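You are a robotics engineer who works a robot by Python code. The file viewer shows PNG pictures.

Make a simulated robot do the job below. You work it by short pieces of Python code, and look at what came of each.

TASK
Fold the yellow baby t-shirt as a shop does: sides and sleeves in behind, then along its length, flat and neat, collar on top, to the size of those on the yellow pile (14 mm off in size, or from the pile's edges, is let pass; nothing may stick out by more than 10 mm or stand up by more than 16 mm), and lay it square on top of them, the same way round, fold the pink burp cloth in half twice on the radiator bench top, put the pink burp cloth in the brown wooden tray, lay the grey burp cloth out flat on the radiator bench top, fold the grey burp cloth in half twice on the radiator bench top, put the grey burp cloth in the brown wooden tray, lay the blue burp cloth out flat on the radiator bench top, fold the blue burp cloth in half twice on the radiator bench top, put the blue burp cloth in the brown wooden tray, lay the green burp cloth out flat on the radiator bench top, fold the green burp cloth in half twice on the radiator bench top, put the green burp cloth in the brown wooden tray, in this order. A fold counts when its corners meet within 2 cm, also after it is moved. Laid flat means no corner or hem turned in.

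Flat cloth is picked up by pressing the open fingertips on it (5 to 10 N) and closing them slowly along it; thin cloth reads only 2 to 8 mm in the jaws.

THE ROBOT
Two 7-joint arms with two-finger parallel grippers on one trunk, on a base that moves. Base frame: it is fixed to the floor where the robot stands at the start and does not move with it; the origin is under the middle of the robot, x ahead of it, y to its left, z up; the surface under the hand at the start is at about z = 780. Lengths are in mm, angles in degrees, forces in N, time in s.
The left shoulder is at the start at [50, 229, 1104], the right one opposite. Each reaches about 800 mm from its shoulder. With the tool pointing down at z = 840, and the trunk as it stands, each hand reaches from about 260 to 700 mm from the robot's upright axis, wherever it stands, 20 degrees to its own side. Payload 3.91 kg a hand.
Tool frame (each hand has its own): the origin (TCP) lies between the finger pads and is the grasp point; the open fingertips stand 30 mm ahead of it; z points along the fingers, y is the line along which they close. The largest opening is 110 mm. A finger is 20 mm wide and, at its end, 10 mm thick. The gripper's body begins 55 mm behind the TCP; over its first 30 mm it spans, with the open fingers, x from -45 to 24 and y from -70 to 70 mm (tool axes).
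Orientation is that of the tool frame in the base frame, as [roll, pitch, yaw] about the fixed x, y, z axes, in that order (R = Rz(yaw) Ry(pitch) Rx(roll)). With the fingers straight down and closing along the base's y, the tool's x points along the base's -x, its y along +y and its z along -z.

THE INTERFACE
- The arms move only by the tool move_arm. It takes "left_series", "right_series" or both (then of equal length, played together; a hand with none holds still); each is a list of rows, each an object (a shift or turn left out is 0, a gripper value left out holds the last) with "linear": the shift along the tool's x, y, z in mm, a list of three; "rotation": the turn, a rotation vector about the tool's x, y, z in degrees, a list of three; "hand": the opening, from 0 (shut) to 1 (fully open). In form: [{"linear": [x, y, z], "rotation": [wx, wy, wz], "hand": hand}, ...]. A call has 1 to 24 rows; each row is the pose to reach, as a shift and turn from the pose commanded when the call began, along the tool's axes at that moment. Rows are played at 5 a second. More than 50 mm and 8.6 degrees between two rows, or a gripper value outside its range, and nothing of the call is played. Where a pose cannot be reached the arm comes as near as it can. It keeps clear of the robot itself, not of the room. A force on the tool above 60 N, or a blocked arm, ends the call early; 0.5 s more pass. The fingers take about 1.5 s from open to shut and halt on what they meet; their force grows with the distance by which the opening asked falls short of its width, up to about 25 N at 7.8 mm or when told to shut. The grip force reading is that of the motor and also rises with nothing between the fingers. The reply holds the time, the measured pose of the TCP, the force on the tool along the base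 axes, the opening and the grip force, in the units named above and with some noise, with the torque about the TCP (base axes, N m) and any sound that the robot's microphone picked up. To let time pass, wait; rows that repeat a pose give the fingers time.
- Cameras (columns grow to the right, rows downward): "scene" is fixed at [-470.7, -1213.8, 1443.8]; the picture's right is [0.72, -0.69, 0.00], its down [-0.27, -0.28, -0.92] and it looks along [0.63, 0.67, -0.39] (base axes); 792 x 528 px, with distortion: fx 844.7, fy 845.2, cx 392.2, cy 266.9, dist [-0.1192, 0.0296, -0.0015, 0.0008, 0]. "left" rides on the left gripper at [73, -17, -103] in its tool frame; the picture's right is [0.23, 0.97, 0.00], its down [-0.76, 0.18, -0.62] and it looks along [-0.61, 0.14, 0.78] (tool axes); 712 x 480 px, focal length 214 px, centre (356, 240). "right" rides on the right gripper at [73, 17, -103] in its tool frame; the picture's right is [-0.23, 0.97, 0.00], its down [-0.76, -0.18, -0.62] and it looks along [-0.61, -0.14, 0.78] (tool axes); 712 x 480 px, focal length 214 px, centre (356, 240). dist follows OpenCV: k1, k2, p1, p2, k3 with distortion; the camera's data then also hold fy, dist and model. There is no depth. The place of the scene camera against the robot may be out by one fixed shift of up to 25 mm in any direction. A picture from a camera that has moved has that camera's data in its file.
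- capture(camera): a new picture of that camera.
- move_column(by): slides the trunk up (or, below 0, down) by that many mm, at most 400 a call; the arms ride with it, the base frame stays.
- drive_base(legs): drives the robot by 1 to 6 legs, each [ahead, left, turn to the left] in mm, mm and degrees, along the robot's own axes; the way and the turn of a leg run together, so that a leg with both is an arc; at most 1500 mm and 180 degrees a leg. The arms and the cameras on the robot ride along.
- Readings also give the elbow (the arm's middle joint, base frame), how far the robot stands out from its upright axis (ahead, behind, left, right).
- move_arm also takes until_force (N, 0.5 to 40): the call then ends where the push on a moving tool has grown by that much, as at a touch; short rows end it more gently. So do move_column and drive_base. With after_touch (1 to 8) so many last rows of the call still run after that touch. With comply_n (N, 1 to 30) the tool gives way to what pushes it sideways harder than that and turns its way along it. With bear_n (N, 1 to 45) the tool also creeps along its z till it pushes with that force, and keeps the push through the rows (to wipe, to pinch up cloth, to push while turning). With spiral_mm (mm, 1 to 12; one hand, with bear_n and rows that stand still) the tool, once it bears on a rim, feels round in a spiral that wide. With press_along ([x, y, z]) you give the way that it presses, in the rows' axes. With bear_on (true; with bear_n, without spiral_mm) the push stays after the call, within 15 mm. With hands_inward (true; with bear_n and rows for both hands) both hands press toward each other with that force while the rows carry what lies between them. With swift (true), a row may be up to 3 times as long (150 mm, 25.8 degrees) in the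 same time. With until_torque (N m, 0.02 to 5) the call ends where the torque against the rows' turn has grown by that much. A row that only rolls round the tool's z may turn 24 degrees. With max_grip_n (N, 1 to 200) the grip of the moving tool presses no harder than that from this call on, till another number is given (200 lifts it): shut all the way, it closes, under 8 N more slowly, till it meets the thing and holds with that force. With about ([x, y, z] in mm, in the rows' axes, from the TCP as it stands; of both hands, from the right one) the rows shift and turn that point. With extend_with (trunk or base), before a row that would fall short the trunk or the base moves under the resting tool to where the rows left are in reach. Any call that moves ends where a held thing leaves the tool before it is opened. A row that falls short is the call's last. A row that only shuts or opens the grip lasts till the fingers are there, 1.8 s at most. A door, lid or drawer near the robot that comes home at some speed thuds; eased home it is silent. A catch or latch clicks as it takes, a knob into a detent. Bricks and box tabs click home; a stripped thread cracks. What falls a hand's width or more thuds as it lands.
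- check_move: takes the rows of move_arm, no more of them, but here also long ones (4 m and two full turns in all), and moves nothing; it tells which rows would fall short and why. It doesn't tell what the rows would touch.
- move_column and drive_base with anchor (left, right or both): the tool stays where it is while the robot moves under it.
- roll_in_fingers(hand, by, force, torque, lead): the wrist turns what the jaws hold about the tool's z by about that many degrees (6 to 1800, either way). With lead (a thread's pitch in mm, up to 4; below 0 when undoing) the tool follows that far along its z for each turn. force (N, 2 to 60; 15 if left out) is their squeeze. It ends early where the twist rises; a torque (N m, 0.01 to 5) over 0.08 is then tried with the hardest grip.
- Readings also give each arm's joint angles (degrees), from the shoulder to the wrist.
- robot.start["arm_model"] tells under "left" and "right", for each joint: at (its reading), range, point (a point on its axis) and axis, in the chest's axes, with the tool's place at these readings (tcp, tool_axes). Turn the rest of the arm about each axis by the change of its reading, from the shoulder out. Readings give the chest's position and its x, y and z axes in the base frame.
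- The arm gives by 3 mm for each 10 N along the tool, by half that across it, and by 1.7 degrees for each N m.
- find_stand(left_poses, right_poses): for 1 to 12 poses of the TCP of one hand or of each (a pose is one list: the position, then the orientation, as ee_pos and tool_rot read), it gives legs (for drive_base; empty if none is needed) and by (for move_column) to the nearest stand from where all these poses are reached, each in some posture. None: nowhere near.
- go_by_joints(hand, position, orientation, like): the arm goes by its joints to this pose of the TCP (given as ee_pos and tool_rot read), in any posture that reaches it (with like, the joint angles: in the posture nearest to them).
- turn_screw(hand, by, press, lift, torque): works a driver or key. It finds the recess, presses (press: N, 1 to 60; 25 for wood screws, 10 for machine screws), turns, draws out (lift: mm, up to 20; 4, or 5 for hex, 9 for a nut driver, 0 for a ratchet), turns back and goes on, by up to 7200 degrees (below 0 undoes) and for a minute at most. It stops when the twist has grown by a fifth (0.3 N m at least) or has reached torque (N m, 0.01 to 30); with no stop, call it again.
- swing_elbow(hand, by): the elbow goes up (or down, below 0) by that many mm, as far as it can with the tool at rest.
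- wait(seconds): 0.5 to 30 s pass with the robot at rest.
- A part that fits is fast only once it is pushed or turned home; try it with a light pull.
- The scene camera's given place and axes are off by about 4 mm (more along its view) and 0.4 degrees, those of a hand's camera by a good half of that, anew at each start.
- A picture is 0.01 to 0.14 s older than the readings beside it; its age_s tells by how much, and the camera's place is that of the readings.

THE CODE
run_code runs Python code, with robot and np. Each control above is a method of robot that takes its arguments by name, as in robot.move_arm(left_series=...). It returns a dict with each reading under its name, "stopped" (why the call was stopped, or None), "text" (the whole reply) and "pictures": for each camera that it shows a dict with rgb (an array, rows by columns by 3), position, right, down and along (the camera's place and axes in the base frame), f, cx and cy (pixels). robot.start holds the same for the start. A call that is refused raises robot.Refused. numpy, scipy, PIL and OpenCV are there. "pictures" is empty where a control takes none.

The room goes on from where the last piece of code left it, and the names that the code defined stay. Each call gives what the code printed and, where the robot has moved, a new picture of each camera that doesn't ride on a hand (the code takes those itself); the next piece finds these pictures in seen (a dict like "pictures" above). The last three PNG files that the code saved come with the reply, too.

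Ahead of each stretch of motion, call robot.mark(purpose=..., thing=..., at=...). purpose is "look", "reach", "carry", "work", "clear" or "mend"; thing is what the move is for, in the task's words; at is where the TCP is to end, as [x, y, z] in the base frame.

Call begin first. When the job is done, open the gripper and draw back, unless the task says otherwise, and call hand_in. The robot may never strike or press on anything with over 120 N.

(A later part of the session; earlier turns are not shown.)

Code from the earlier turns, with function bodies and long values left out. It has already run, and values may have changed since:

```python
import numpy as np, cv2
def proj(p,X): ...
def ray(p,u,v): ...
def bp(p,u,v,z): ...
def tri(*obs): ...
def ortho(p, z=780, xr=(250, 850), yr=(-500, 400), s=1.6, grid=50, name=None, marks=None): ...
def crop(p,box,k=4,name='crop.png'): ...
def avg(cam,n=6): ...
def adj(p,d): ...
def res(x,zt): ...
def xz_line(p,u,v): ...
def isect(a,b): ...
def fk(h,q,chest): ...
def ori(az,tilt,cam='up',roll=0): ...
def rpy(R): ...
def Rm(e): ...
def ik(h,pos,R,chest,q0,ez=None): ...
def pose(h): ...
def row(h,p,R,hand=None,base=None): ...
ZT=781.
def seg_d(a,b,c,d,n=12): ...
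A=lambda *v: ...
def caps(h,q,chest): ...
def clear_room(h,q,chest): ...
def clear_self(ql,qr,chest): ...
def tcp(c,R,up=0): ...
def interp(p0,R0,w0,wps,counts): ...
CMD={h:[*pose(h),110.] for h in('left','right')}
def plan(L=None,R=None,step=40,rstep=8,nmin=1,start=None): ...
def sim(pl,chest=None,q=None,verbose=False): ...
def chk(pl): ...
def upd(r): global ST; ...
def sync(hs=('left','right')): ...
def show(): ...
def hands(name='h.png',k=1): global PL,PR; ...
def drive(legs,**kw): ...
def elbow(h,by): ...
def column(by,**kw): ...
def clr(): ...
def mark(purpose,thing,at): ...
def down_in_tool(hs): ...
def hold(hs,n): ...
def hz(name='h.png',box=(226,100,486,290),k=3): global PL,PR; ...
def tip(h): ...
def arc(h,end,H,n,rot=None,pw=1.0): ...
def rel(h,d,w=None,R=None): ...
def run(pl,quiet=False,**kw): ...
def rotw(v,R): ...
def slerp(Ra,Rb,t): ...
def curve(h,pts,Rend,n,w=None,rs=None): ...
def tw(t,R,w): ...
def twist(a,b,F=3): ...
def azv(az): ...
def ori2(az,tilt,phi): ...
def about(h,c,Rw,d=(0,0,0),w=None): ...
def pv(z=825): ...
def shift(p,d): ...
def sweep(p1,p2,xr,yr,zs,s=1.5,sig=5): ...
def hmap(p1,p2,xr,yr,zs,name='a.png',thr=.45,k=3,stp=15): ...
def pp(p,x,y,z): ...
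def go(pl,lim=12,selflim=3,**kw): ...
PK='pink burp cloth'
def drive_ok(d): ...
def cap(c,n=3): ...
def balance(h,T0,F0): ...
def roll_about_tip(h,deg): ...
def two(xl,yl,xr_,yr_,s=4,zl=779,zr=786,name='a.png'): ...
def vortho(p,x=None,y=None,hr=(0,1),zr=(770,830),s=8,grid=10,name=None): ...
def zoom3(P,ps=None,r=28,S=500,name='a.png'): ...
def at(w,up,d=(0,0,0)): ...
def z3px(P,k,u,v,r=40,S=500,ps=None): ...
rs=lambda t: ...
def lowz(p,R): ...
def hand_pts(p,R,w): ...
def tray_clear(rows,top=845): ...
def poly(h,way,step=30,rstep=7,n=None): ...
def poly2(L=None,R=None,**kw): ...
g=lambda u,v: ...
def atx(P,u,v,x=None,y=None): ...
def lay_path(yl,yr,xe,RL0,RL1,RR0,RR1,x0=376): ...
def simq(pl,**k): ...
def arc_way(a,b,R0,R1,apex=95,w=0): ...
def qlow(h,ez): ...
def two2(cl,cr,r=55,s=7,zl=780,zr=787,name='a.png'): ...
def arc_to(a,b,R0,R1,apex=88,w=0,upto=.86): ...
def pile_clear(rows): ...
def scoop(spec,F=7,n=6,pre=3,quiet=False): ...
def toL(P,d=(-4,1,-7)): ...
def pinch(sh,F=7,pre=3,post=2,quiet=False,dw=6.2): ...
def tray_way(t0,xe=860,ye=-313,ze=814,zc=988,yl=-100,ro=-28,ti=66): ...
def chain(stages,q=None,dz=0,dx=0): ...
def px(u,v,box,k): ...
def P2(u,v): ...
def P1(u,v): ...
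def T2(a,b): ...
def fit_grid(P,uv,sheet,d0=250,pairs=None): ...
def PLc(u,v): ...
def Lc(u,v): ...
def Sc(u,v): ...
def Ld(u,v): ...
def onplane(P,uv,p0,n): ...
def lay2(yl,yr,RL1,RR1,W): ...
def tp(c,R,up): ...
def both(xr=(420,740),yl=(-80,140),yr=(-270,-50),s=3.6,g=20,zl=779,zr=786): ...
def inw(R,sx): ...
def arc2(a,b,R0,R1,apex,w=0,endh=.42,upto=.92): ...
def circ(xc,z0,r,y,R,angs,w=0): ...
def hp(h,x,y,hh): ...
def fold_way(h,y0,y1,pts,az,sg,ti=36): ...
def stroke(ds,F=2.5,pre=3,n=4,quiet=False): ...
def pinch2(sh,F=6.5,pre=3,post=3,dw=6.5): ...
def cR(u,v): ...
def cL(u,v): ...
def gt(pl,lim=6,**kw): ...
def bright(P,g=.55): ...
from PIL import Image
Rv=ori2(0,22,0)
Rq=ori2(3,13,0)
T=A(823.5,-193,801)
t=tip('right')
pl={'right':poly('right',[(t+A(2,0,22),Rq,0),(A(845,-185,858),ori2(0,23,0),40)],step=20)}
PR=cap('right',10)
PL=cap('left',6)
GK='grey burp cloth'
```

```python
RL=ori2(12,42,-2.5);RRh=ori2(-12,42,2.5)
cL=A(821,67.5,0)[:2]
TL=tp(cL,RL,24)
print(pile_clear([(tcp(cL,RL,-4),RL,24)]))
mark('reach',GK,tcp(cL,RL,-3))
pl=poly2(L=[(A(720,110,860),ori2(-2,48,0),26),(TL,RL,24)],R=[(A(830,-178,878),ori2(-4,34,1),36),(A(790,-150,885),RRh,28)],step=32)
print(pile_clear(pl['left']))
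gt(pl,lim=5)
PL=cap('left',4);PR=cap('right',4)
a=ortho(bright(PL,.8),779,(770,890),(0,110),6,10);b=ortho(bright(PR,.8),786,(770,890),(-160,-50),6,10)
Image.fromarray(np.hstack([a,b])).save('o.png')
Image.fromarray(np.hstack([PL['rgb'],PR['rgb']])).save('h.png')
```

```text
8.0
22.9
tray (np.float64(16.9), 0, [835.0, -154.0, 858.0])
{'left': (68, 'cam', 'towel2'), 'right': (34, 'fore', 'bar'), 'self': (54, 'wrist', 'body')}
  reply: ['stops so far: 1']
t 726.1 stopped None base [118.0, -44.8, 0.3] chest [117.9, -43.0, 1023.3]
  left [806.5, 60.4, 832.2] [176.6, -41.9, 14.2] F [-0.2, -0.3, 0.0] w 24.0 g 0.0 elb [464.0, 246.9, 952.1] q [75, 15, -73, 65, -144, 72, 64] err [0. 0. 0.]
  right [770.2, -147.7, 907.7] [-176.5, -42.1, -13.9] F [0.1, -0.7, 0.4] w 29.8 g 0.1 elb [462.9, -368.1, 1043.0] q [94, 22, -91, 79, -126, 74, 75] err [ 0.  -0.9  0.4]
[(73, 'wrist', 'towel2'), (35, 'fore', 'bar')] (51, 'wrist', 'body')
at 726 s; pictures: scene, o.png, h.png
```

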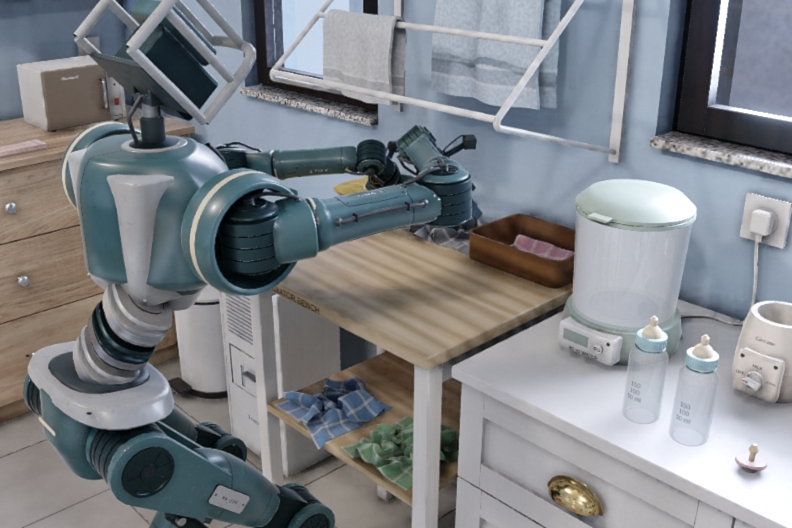

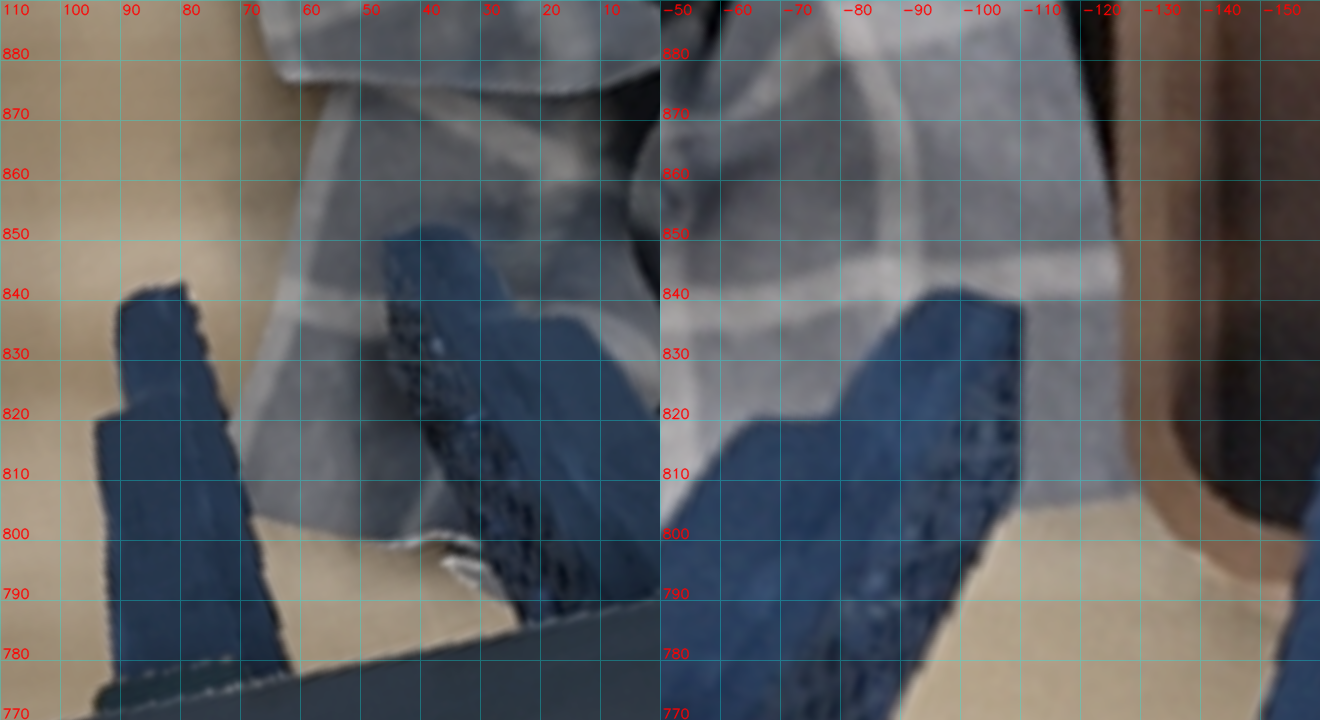

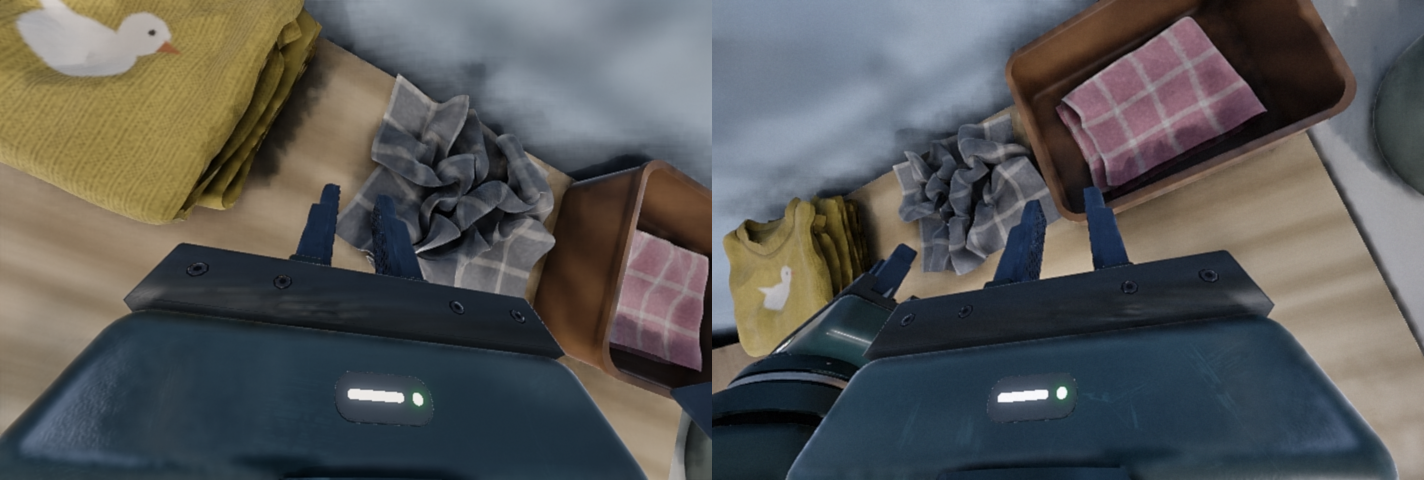

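```python
cL=(818,63)
mark('reach',GK,tcp(cL,RL,-3))
pl={'left':poly('left',[(tp(cL,RL,10),RL,24),(tp(cL,RL,0),RL,24)],step=12)}
go(pl,quiet=True)
d=-9*A(-np.sin(np.radians(12)),np.cos(np.radians(12)),0)
pinch2({'left':d},F=6)
t=tip('left')
mark('work',GK,t+A(-25,5,25)-30*RL[:,2])
go({'left':poly('left',[(t+A(-4,1,14),RL,0),(t+A(-28,5,28),RL,0)],step=18)})
PL=cap('left',3);PR=cap('right',3)
Image.fromarray(np.hstack([PL['rgb'],PR['rgb']])).save('h.png')
crop(bright(PL,.7),(290,60,560,300),4,'l.png')
```

```text
{'left': (85, 'wrist', 'towel2'), 'self': (53, 'wrist', 'body')}
  reply: ['stops so far: 1']
  reply: ['stops so far: 1']
left contact z 775.9 w 
t 729.6 stopped None base [118.0, -44.8, 0.3] chest [117.6, -43.0, 1023.3]
  left [805.7, 52.4, 803.5] [176.7, -42.2, 14.1] F [0.6, 0.1, 4.7] w 2.0 g 25.0 elb [461.9, 239.0, 938.8] q [73, 13, -75, 63, -146, 70, 66] err [0. 0. 0.]
  right [769.9, -147.7, 908.0] [-176.5, -42.1, -13.9] F [0.2, -0.7, 0.4] w 29.8 g 0.1 elb [462.9, -368.1, 1043.0] q [94, 22, -91, 79, -126, 74, 75] err [-0.3 -0.9  0.7]
{'left': (85, 'wrist', 'towel2'), 'self': (46, 'wrist', 'body')}
  reply: ['stops so far: 1']
t 730.7 stopped None base [118.0, -44.8, 0.3] chest [118.0, -43.0, 1023.3]
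  left [777.7, 57.8, 828.1] [176.8, -41.8, 14.1] F [-0.2, -0.4, -0.2] w 2.0 g 25.2 elb [456.9, 265.0, 943.9] q [74, 18, -74, 74, -145, 77, 68] err [0. 0. 0.]
  right [770.2, -147.7, 907.8] [-176.5, -42.1, -13.9] F [0.1, -0.7, 0.3] w 29.8 g 0.0 elb [462.9, -368.1, 1043.0] q [94, 22, -91, 79, -126, 74, 75] err [ 0.  -0.9  0.5]
[(89, 'wrist', 'towel2'), (35, 'fore', 'bar')] (50, 'body', 'body')
at 731 s; pictures: scene, h.png, l.png
```

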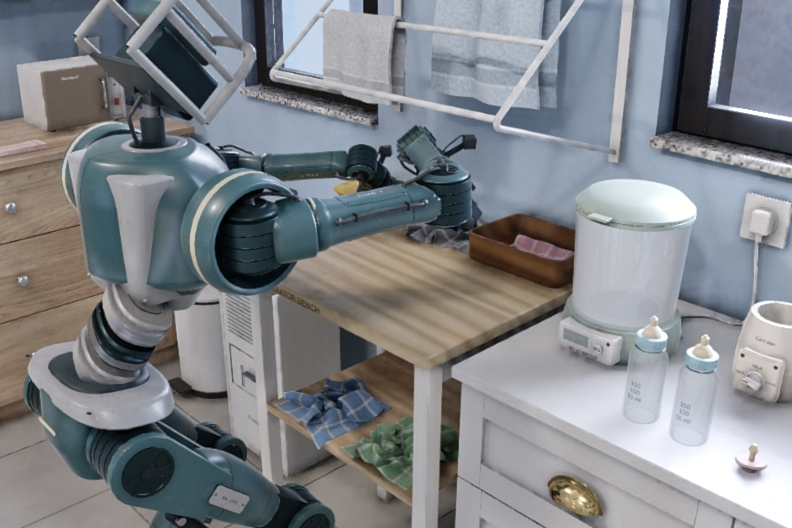

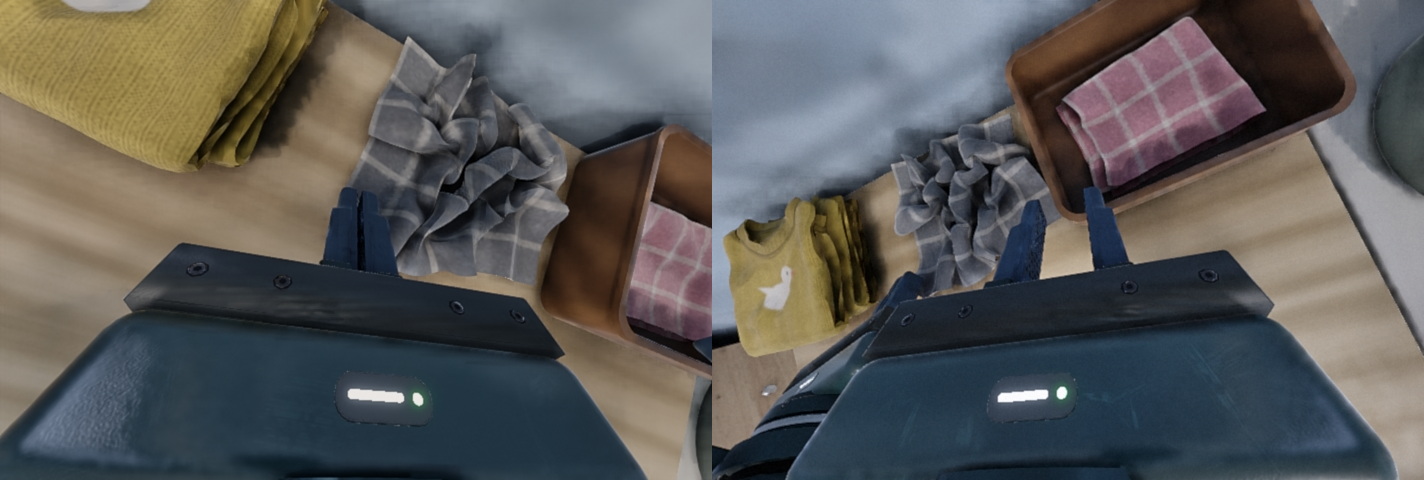

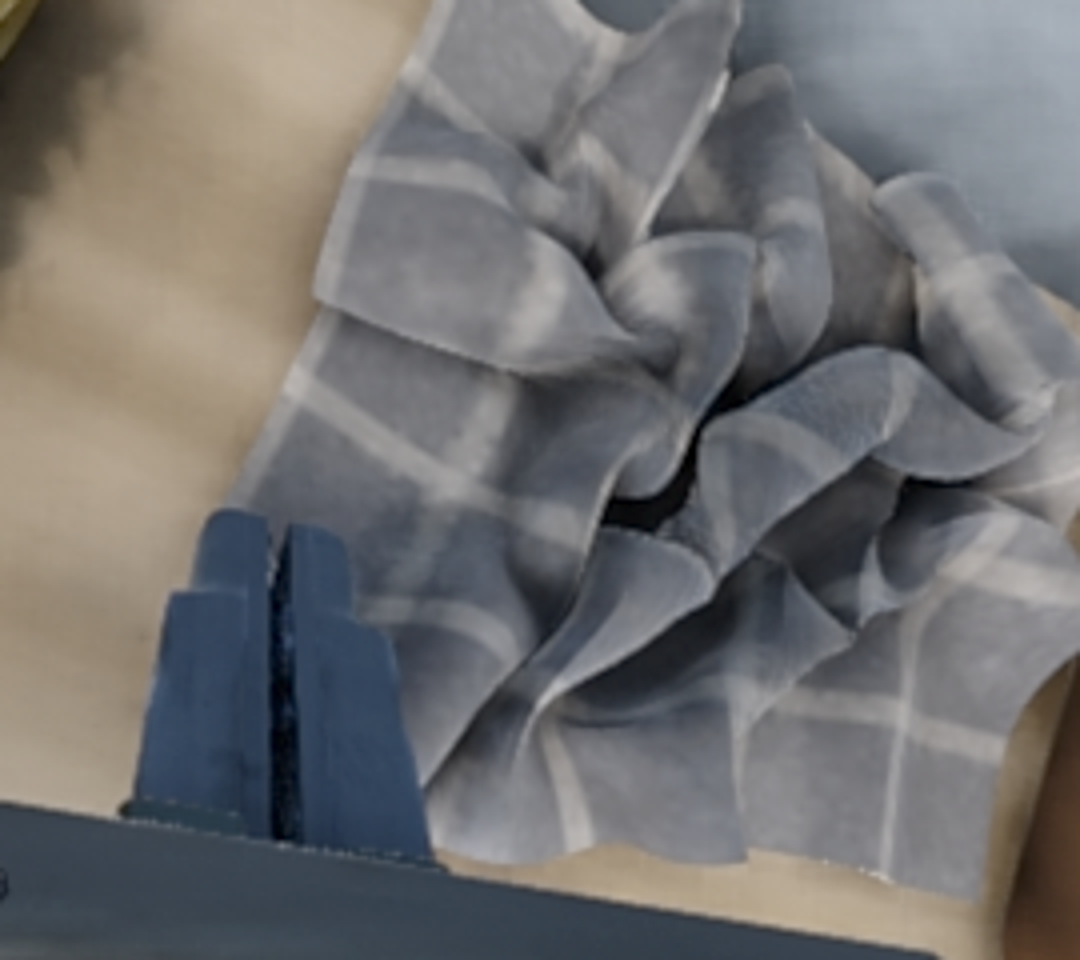

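```python
RL1=ori2(-12,26,-16)
T=A(560,118,818)
mark('work',GK,T-30*RL1[:,2])
RRh=ori2(0,38,2.5)
pl=poly2(L=[(A(690,78,826),ori2(2,36,-8),0),(T,RL1,0)],R=[(A(768,-140,880),ori2(-6,40,2.5),28),(A(745,-128,858),RRh,28)],step=24)
print(pile_clear(pl['left']))
gt(pl,lim=5)
PL=cap('left',3);PR=cap('right',4)
Image.fromarray(np.hstack([PL['rgb'],PR['rgb']])).save('h.png')
ortho(bright(PR,.8),787,(600,970),(-170,160),3.2,20,'o.png');
```

```text
59.1
tray (np.float64(33.6), 0, [775.0, -160.0, 877.0])
{'left': (80, 'wrist', 'bar'), 'right': (35, 'fore', 'bar'), 'self': (48, 'body', 'body')}
  reply: ['stops so far: 1']
t 733.5 stopped None base [118.0, -44.8, 0.3] chest [118.0, -43.0, 1023.8]
  left [548.3, 127.7, 844.3] [162.2, -24.8, -4.2] F [0.0, -0.4, 0.3] w 2.0 g 24.8 elb [324.9, 444.3, 950.1] q [62, 59, -61, 127, -110, 74, 55] err [-0.4 -0.3  0.4]
  right [726.2, -129.6, 881.7] [-176.8, -38.1, -1.9] F [0.0, -0.9, 0.0] w 29.8 g 0.1 elb [454.0, -394.0, 1031.1] q [92, 27, -91, 90, -123, 72, 69] err [-0.3 -0.6  0.1]
[(110, 'wrist', 'bar'), (51, 'fore', 'bar')] (186, 'body', 'body')
at 734 s; pictures: scene, h.png, o.png
```

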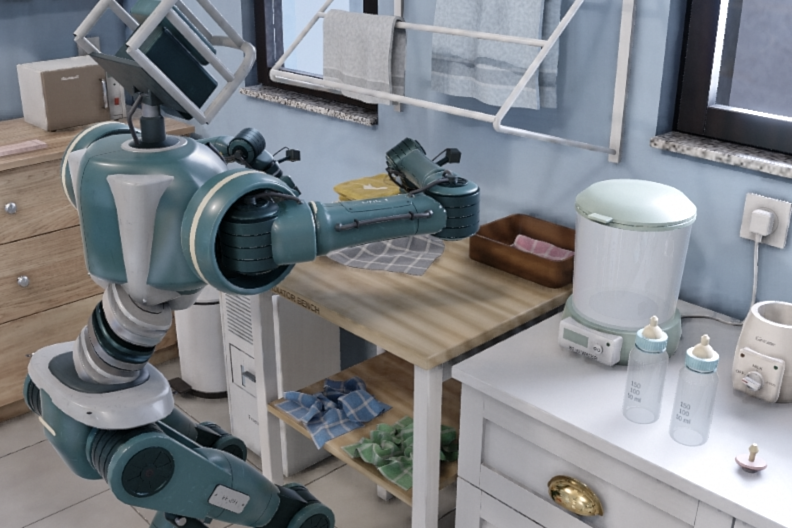

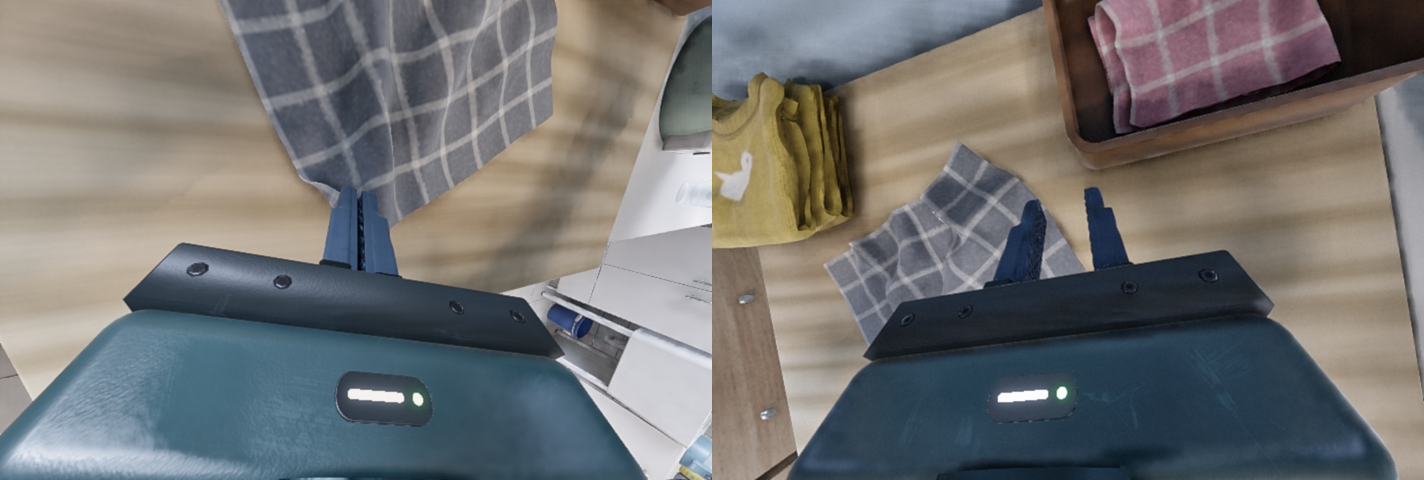

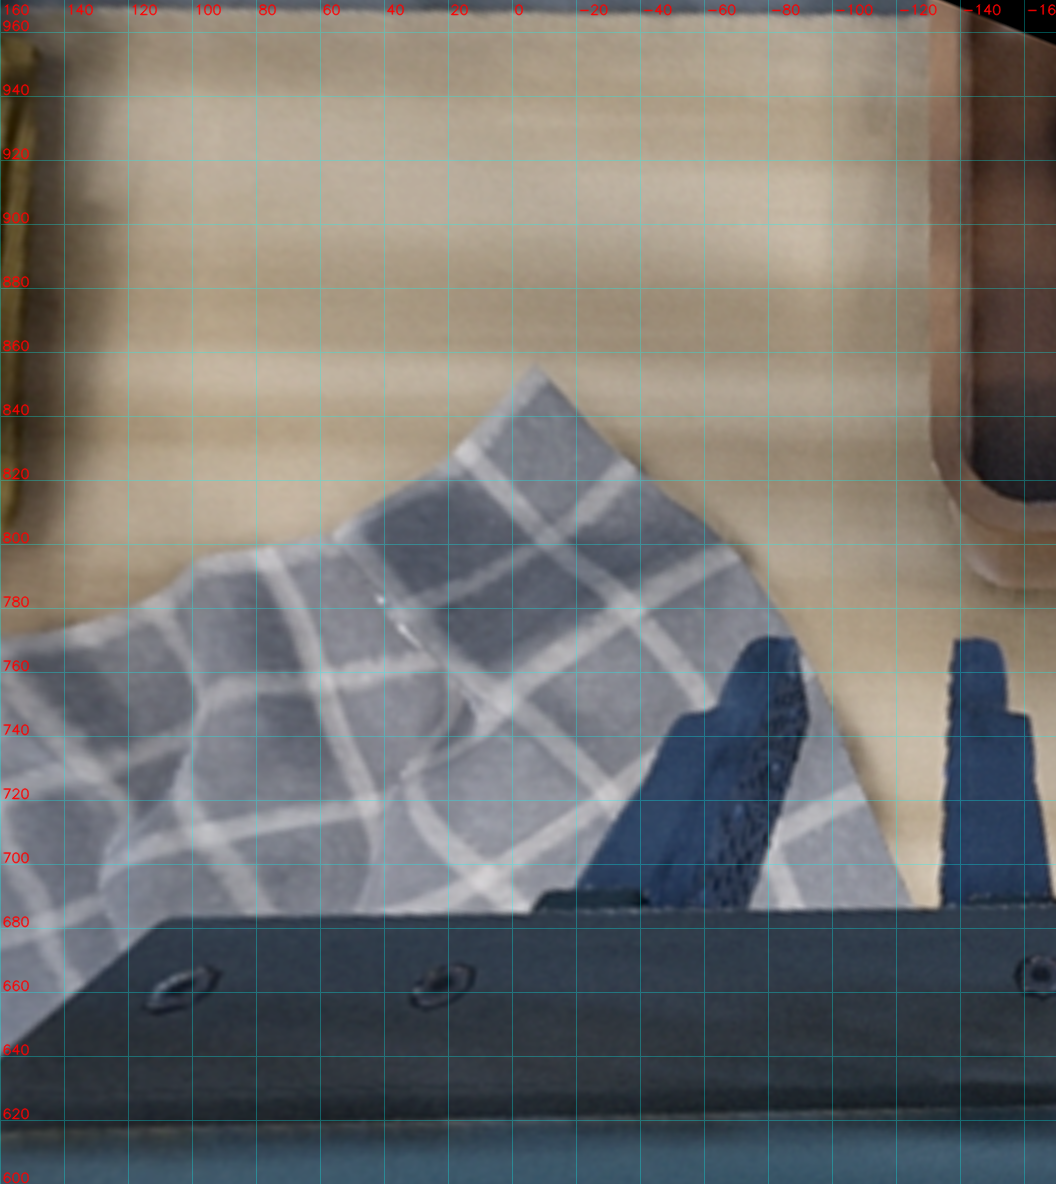

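```python
PS=cap('scene',3)
a=ortho(bright(PL,.9),779,(480,880),(-200,240),2.0,20)
b=ortho(bright(PR,.8),786,(480,880),(-200,240),2.0,20)
Image.fromarray(np.hstack([a,b])).save('o.png')
ortho(PS,781,(480,880),(-200,240),2.0,20,'s.png');
```

```text
at 734 s; pictures: o.png, s.png
```

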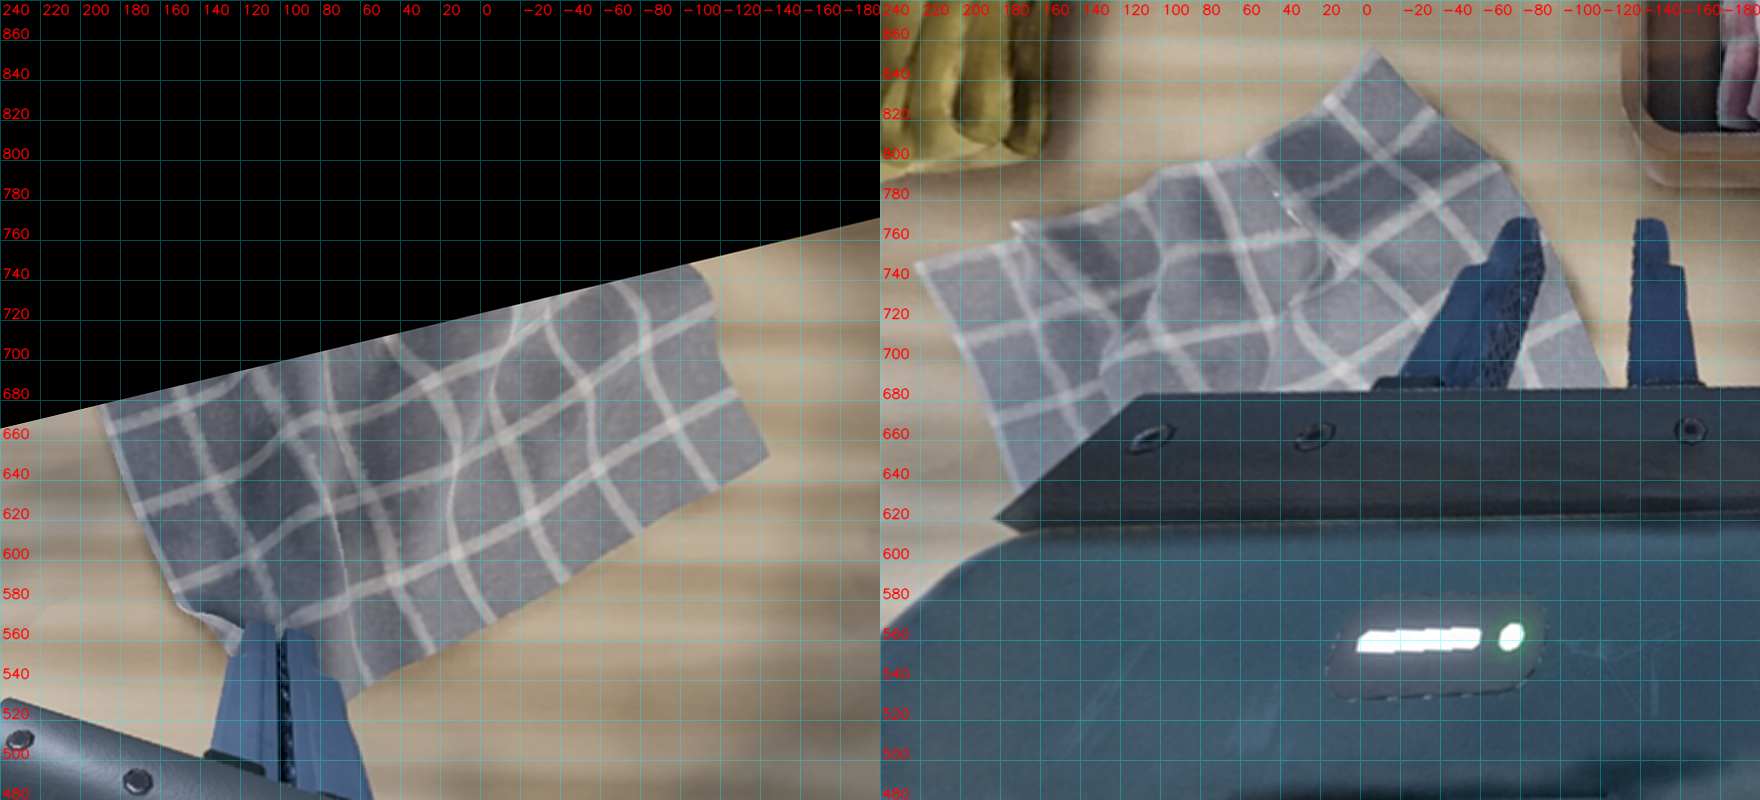

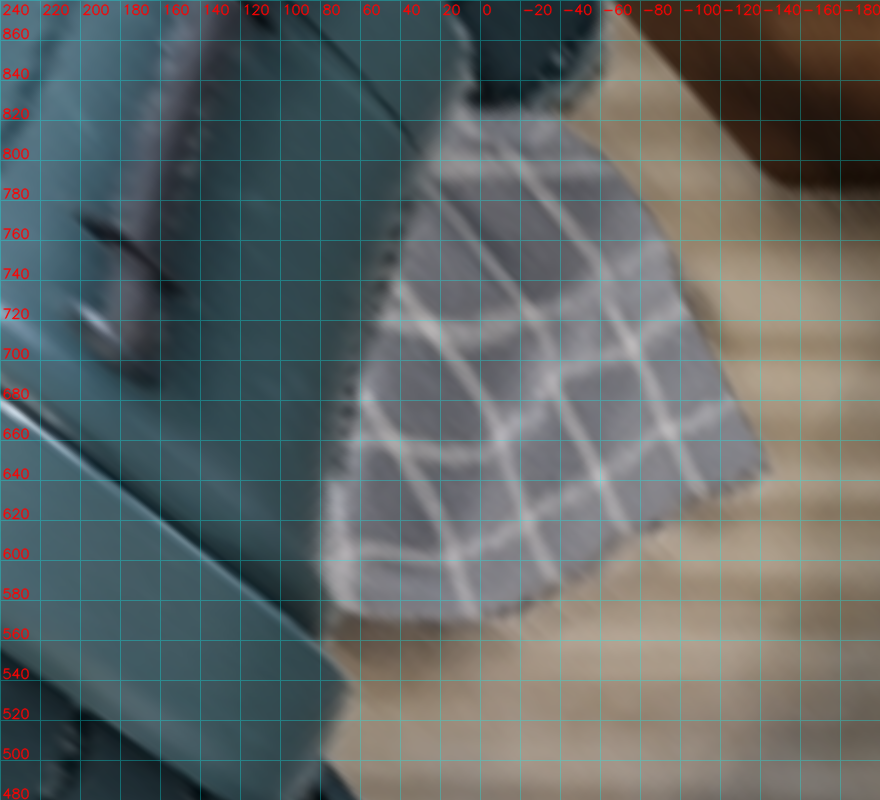

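```python
RR1=ori2(20,26,0);RL2=ori2(6,22,-2)
cR=(660,-121);cL2=(548,118)
mark('reach',GK,tcp(cR,RR1,5))
pl=poly2(L=[(tp((550,118),RL2,14),slerp(RL1,RL2,.6),0),(tp(cL2,RL2,1),RL2,0)],R=[(tp((668,-122),RR1,30),ori2(14,30,1),0),(tp(cR,RR1,9),RR1,0)],step=22)
go(pl)
PL=cap('left',3);PR=cap('right',3)
a=ortho(bright(PL,.9),779,(480,800),(-20,240),3,20);b=ortho(bright(PR,.9),786,(560,880),(-200,60),3,20)
Image.fromarray(np.hstack([a,b])).save('o.png')
RLe=ori2(-10,16,-1);RRe=ori2(4,16,0)
print(chain([dict(L=[(tp((469,80),RLe,-3),RLe,0)],R=[(tp((473,-203),RRe,5),RRe,0)])]))
```

```text
{'left': (115, 'wrist', 'bar'), 'right': (51, 'wrist', 'bar'), 'self': (114, 'body', 'body')}
  reply: ['stops so far: 1']
t 735.1 stopped None base [118.0, -44.8, 0.3] chest [117.7, -42.9, 1023.8]
  left [544.3, 117.7, 813.4] [177.9, -22.2, 7.1] F [0.0, -0.5, 0.8] w 2.0 g 24.9 elb [377.8, 396.1, 933.0] q [65, 46, -69, 126, -125, 96, 79] err [ 0.2 -1.   0.6]
  right [654.7, -124.3, 821.2] [-179.9, -26.1, 20.4] F [0.3, -0.6, -0.5] w 0.0 g 20.0 elb [441.0, -421.2, 1014.2] q [88, 32, -93, 99, -112, 68, 51] err [ 0.3 -1.3  0.7]
[(129, 'wrist', 'bar'), (88, 'wrist', 'bar')] (114, 'body', 'body')
([{'left': (134, 'wrist', 'bar'), 'lefterr': 0.0, 'right': (91, 'wrist', 'bar'), 'righterr': 0.0, 'self': (113, 'body', 'body')}], {'left': array([  64.52749853,   43.26617801,  -71.33432782,  135.44002403,
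       -118.21194902,   98.50338695,   74.85072781]), 'right': array([  89.17346499,   51.84112837,  -94.89020561,  136.8301057 ,
       -110.28137028,   84.27819436,   82.42047704])})
at 735 s; pictures: scene, o.png
```

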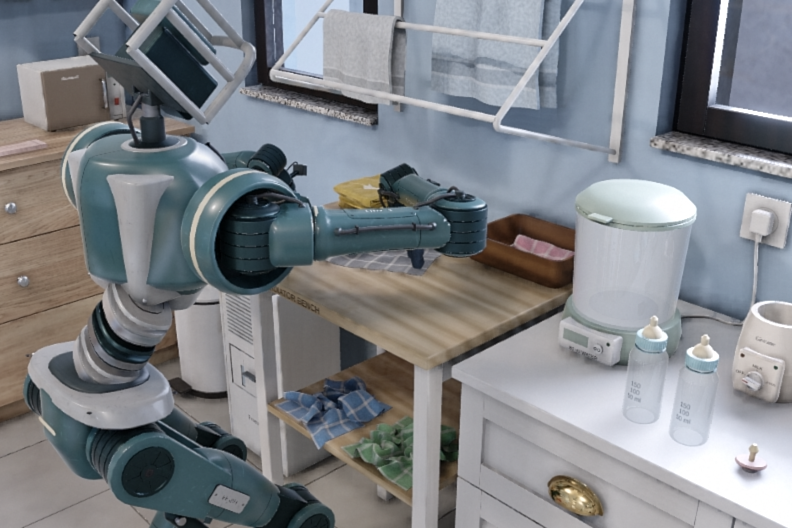

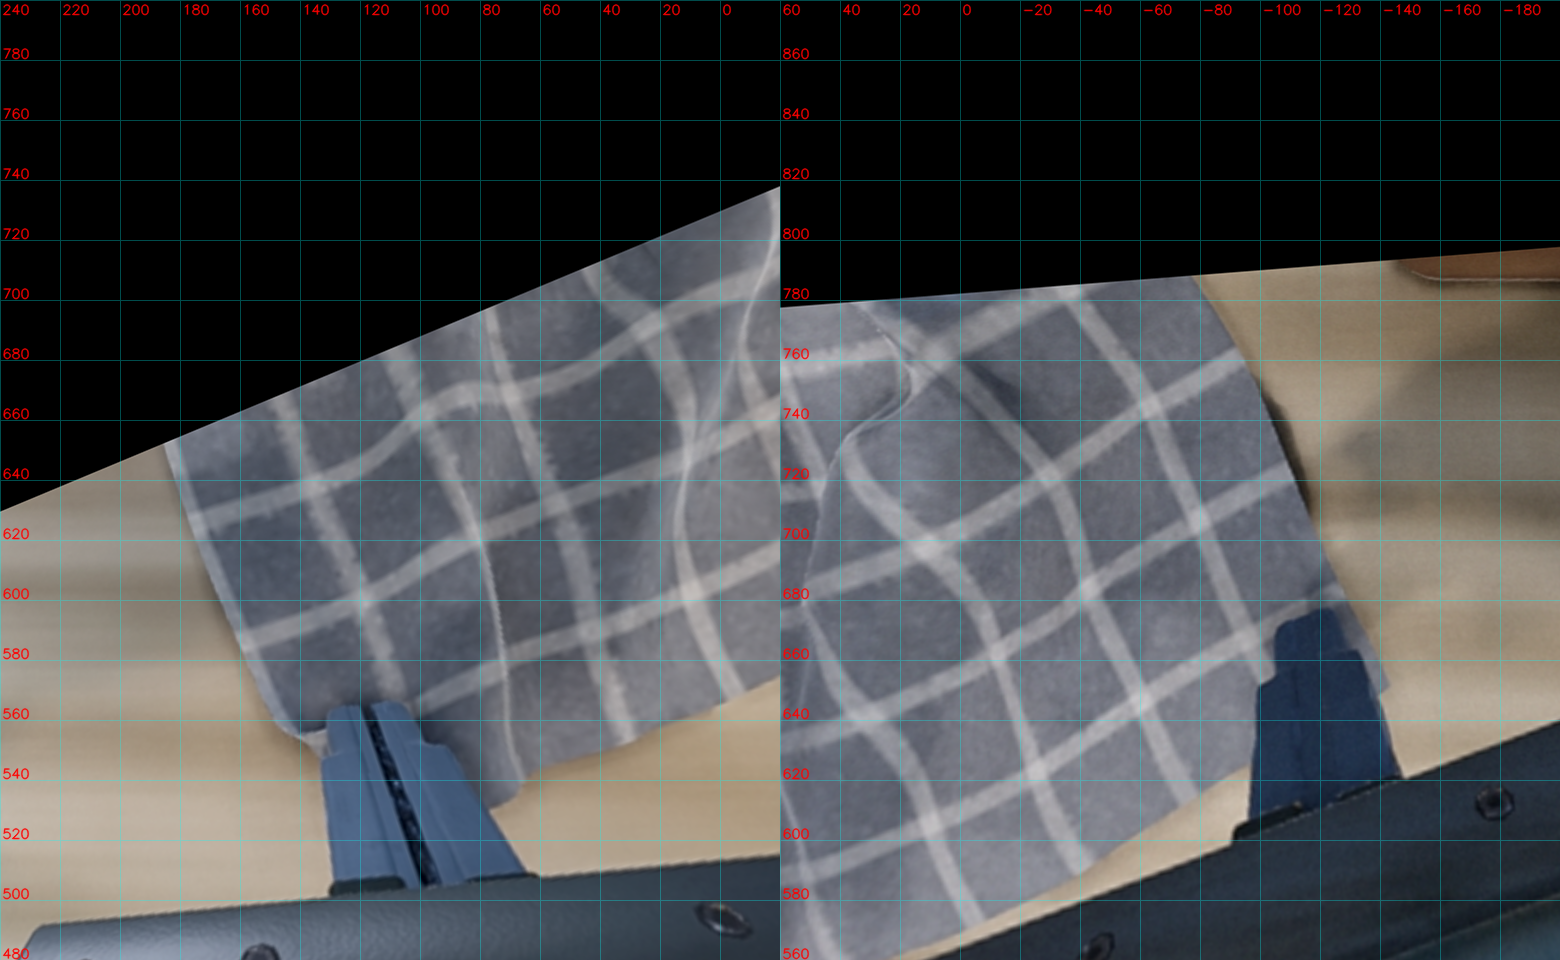

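```python
RLe=ori2(-8,18,-1);RRe=ori2(3,20,0)
eL=(470,78);eR=(474,-204)
mark('work',GK,tcp(eR,RRe,5))
pl=poly2(L=[(tp((515,106),RL2,1),slerp(RL2,RLe,.4),0),(tp(eL,RLe,1),RLe,0)],R=[(tp((575,-172),RR1,9),slerp(RR1,RRe,.5),0),(tp(eR,RRe,9),RRe,0)],step=19)
for h in pl: pl[h]=[tuple(CMD[h])]*3+pl[h]
print(len(pl['left']))
go(pl,bear_n=2.2,press_along=down_in_tool(['left','right']))
for h in pl: print(h,round(pose(h)[0][2]-tcp((0,0),CMD[h][1])[2]+ZT,1),tip(h))
PL=cap('left',3);PR=cap('right',3);PS=cap('scene',3)
a=ortho(bright(PL,.9),779,(420,780),(-80,200),2.8,20);b=ortho(bright(PR,.9),786,(420,780),(-280,0),2.8,20)
Image.fromarray(np.hstack([a,b])).save('o.png')
ortho(PS,781,(420,780),(-280,200),2.4,20,'s.png');
```

```text
14
{'left': (129, 'wrist', 'bar'), 'right': (89, 'wrist', 'bar'), 'self': (114, 'body', 'body')}
  reply: ['stops so far: 1']
t 738.5 stopped None base [118.0, -44.8, 0.3] chest [117.7, -42.8, 1023.8]
  left [468.3, 77.9, 811.7] [179.0, -18.1, -7.7] F [-0.2, -0.1, 0.8] w 1.8 g 25.0 elb [387.9, 381.0, 924.1] q [64, 42, -71, 136, -121, 100, 78] err [0. 0. 0.]
  right [471.6, -206.5, 815.2] [-179.8, -20.4, 3.2] F [0.9, -0.1, 2.3] w 0.0 g 19.5 elb [368.9, -509.0, 1008.0] q [86, 54, -93, 140, -117, 85, 85] err [0. 0. 0.]
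[(170, 'wrist', 'bar'), (173, 'wrist', 'bar')] (127, 'body', 'body')
left 780.7 [477.4646955   76.13254846 783.1888711 ]
right 784.3 [ 482.03494703 -205.81171281  787.08171162]
at 738 s; pictures: scene, o.png, s.png
```

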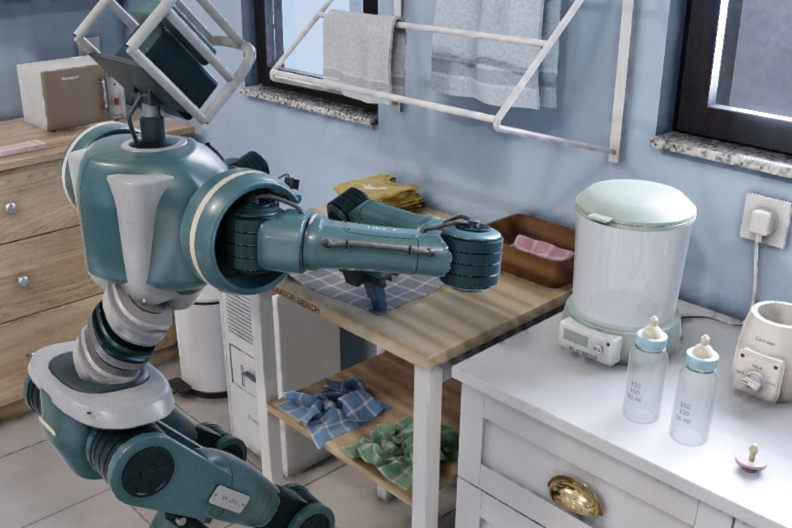

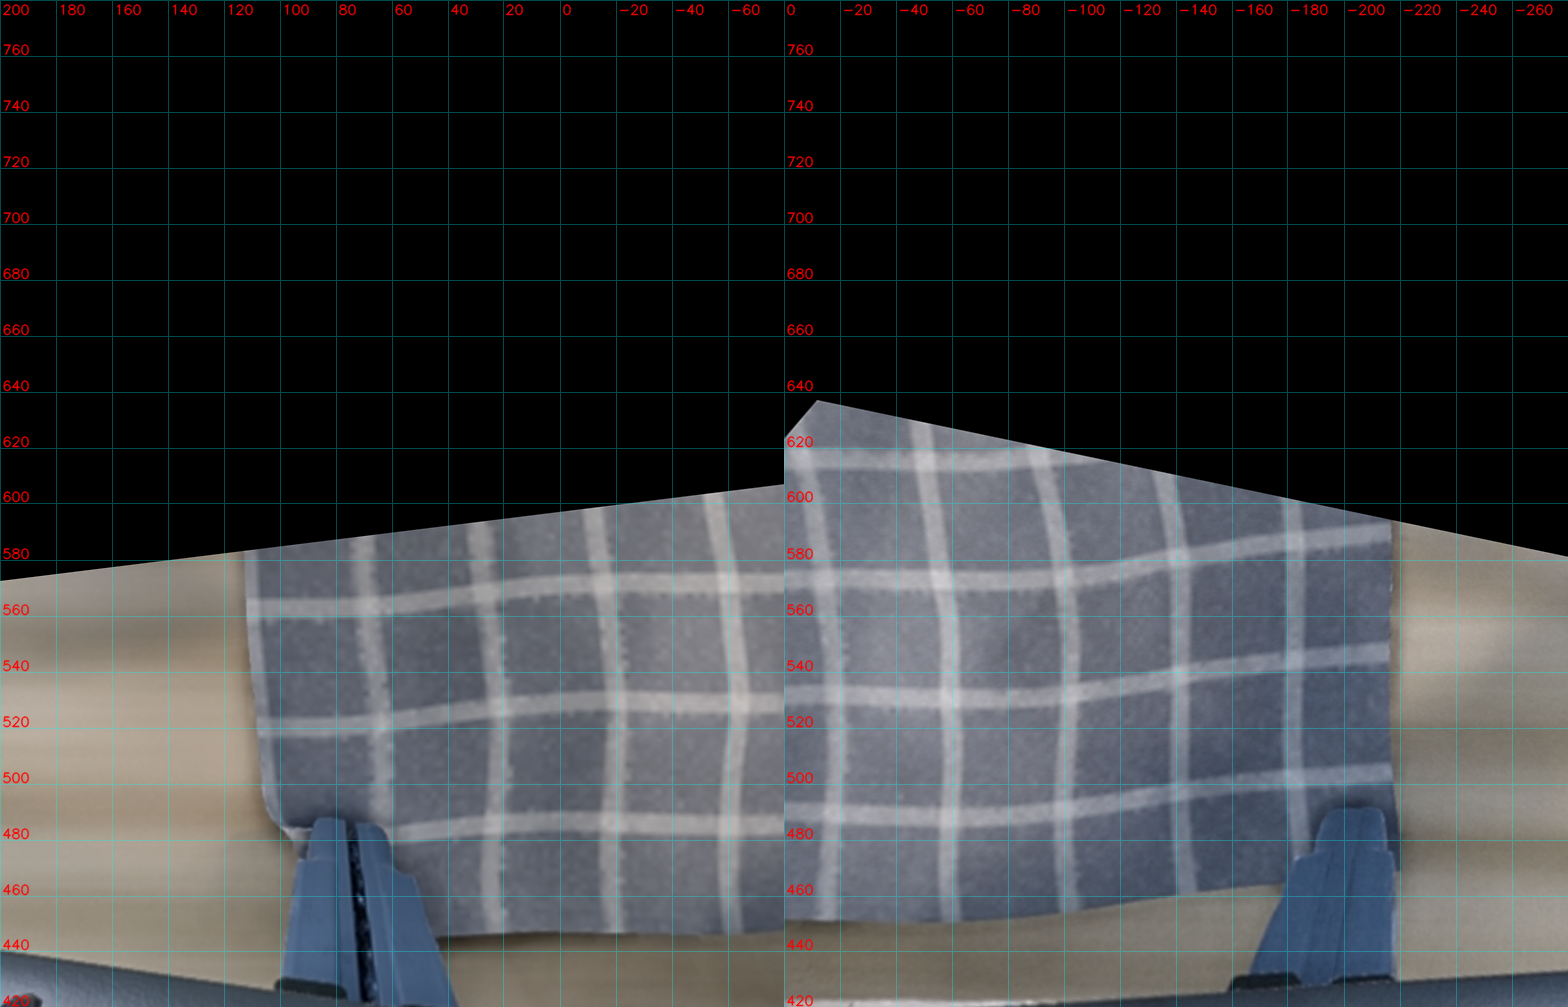

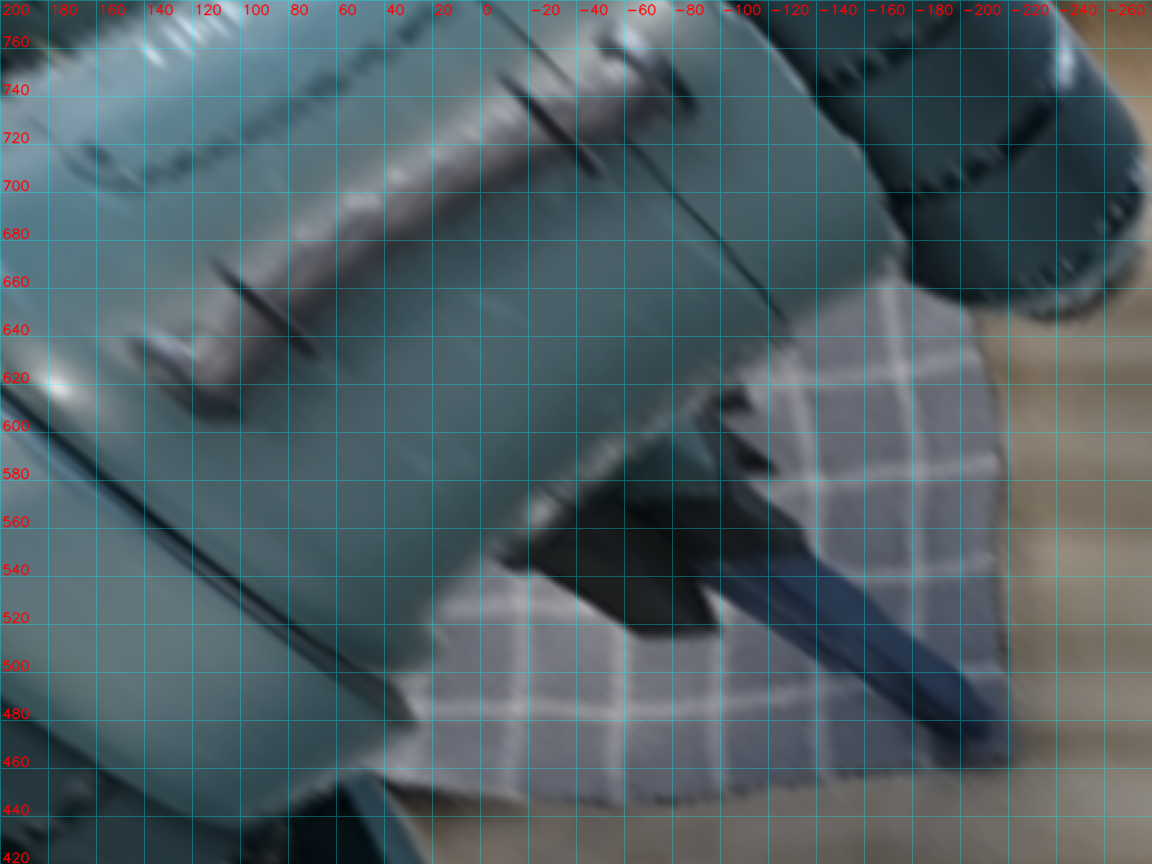

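```python
RLi=ori2(-4,18,2.0)
upL=pose('left')[0][2]-tcp((0,0),CMD['left'][1])[2];upR=pose('right')[0][2]-tcp((0,0),CMD['right'][1])[2]
mark('work',GK,tcp((456,130),RLi,upL))
Lr=[(tcp((470,78+4),slerp(RLe,RLi,.3),upL),slerp(RLe,RLi,.3),13),(tcp((469,78+10),slerp(RLe,RLi,.7),upL),slerp(RLe,RLi,.7),24),(tcp((468,78+16),RLi,upL),RLi,34),(tcp((468,78+16),RLi,upL),RLi,34)]
Lr+=[(tcp((468-12*f,94+38*f),RLi,upL),RLi,34) for f in (.2,.4,.6,.8,1)]
Rr=[(tcp((474-11*min(i/4,1),-205),RRe,upR),RRe,0) for i in range(1,10)]
go({'left':Lr,'right':Rr},bear_n=2.0,press_along=down_in_tool(['left','right']))
for h in('left','right'): print(h,round(pose(h)[0][2]-tcp((0,0),CMD[h][1])[2]+ZT,1),tip(h))
PL=cap('left',3);PR=cap('right',3)
a=ortho(bright(PL,.9),779,(420,640),(-20,180),4,20);b=ortho(bright(PR,.9),786,(420,640),(-260,-60),4,20)
Image.fromarray(np.hstack([a,b])).save('o.png')
```

```text
{'left': (170, 'wrist', 'bar'), 'right': (174, 'wrist', 'bar'), 'self': (128, 'body', 'body')}
  reply: ['stops so far: 1']
t 740.7 stopped None base [118.0, -44.8, 0.3] chest [117.6, -42.9, 1023.8]
  left [454.0, 130.8, 810.9] [-178.1, -17.9, -4.6] F [0.0, -1.4, 2.2] w 34.5 g 0.5 elb [351.0, 421.0, 936.1] q [62, 53, -70, 142, -120, 100, 77] err [0. 0. 0.]
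  right [459.8, -204.0, 815.2] [-179.8, -19.8, 3.2] F [0.4, 0.1, 2.8] w 0.0 g 19.5 elb [370.1, -508.0, 1007.1] q [85, 53, -93, 142, -117, 86, 86] err [0. 0. 0.]
[(182, 'wrist', 'bar'), (181, 'wrist', 'bar')] (172, 'body', 'body')
left 779.9 [463.26571477 131.0523679  782.36786303]
right 784.3 [ 469.94038502 -203.32818138  786.9737489 ]
at 741 s; pictures: scene, o.png
```

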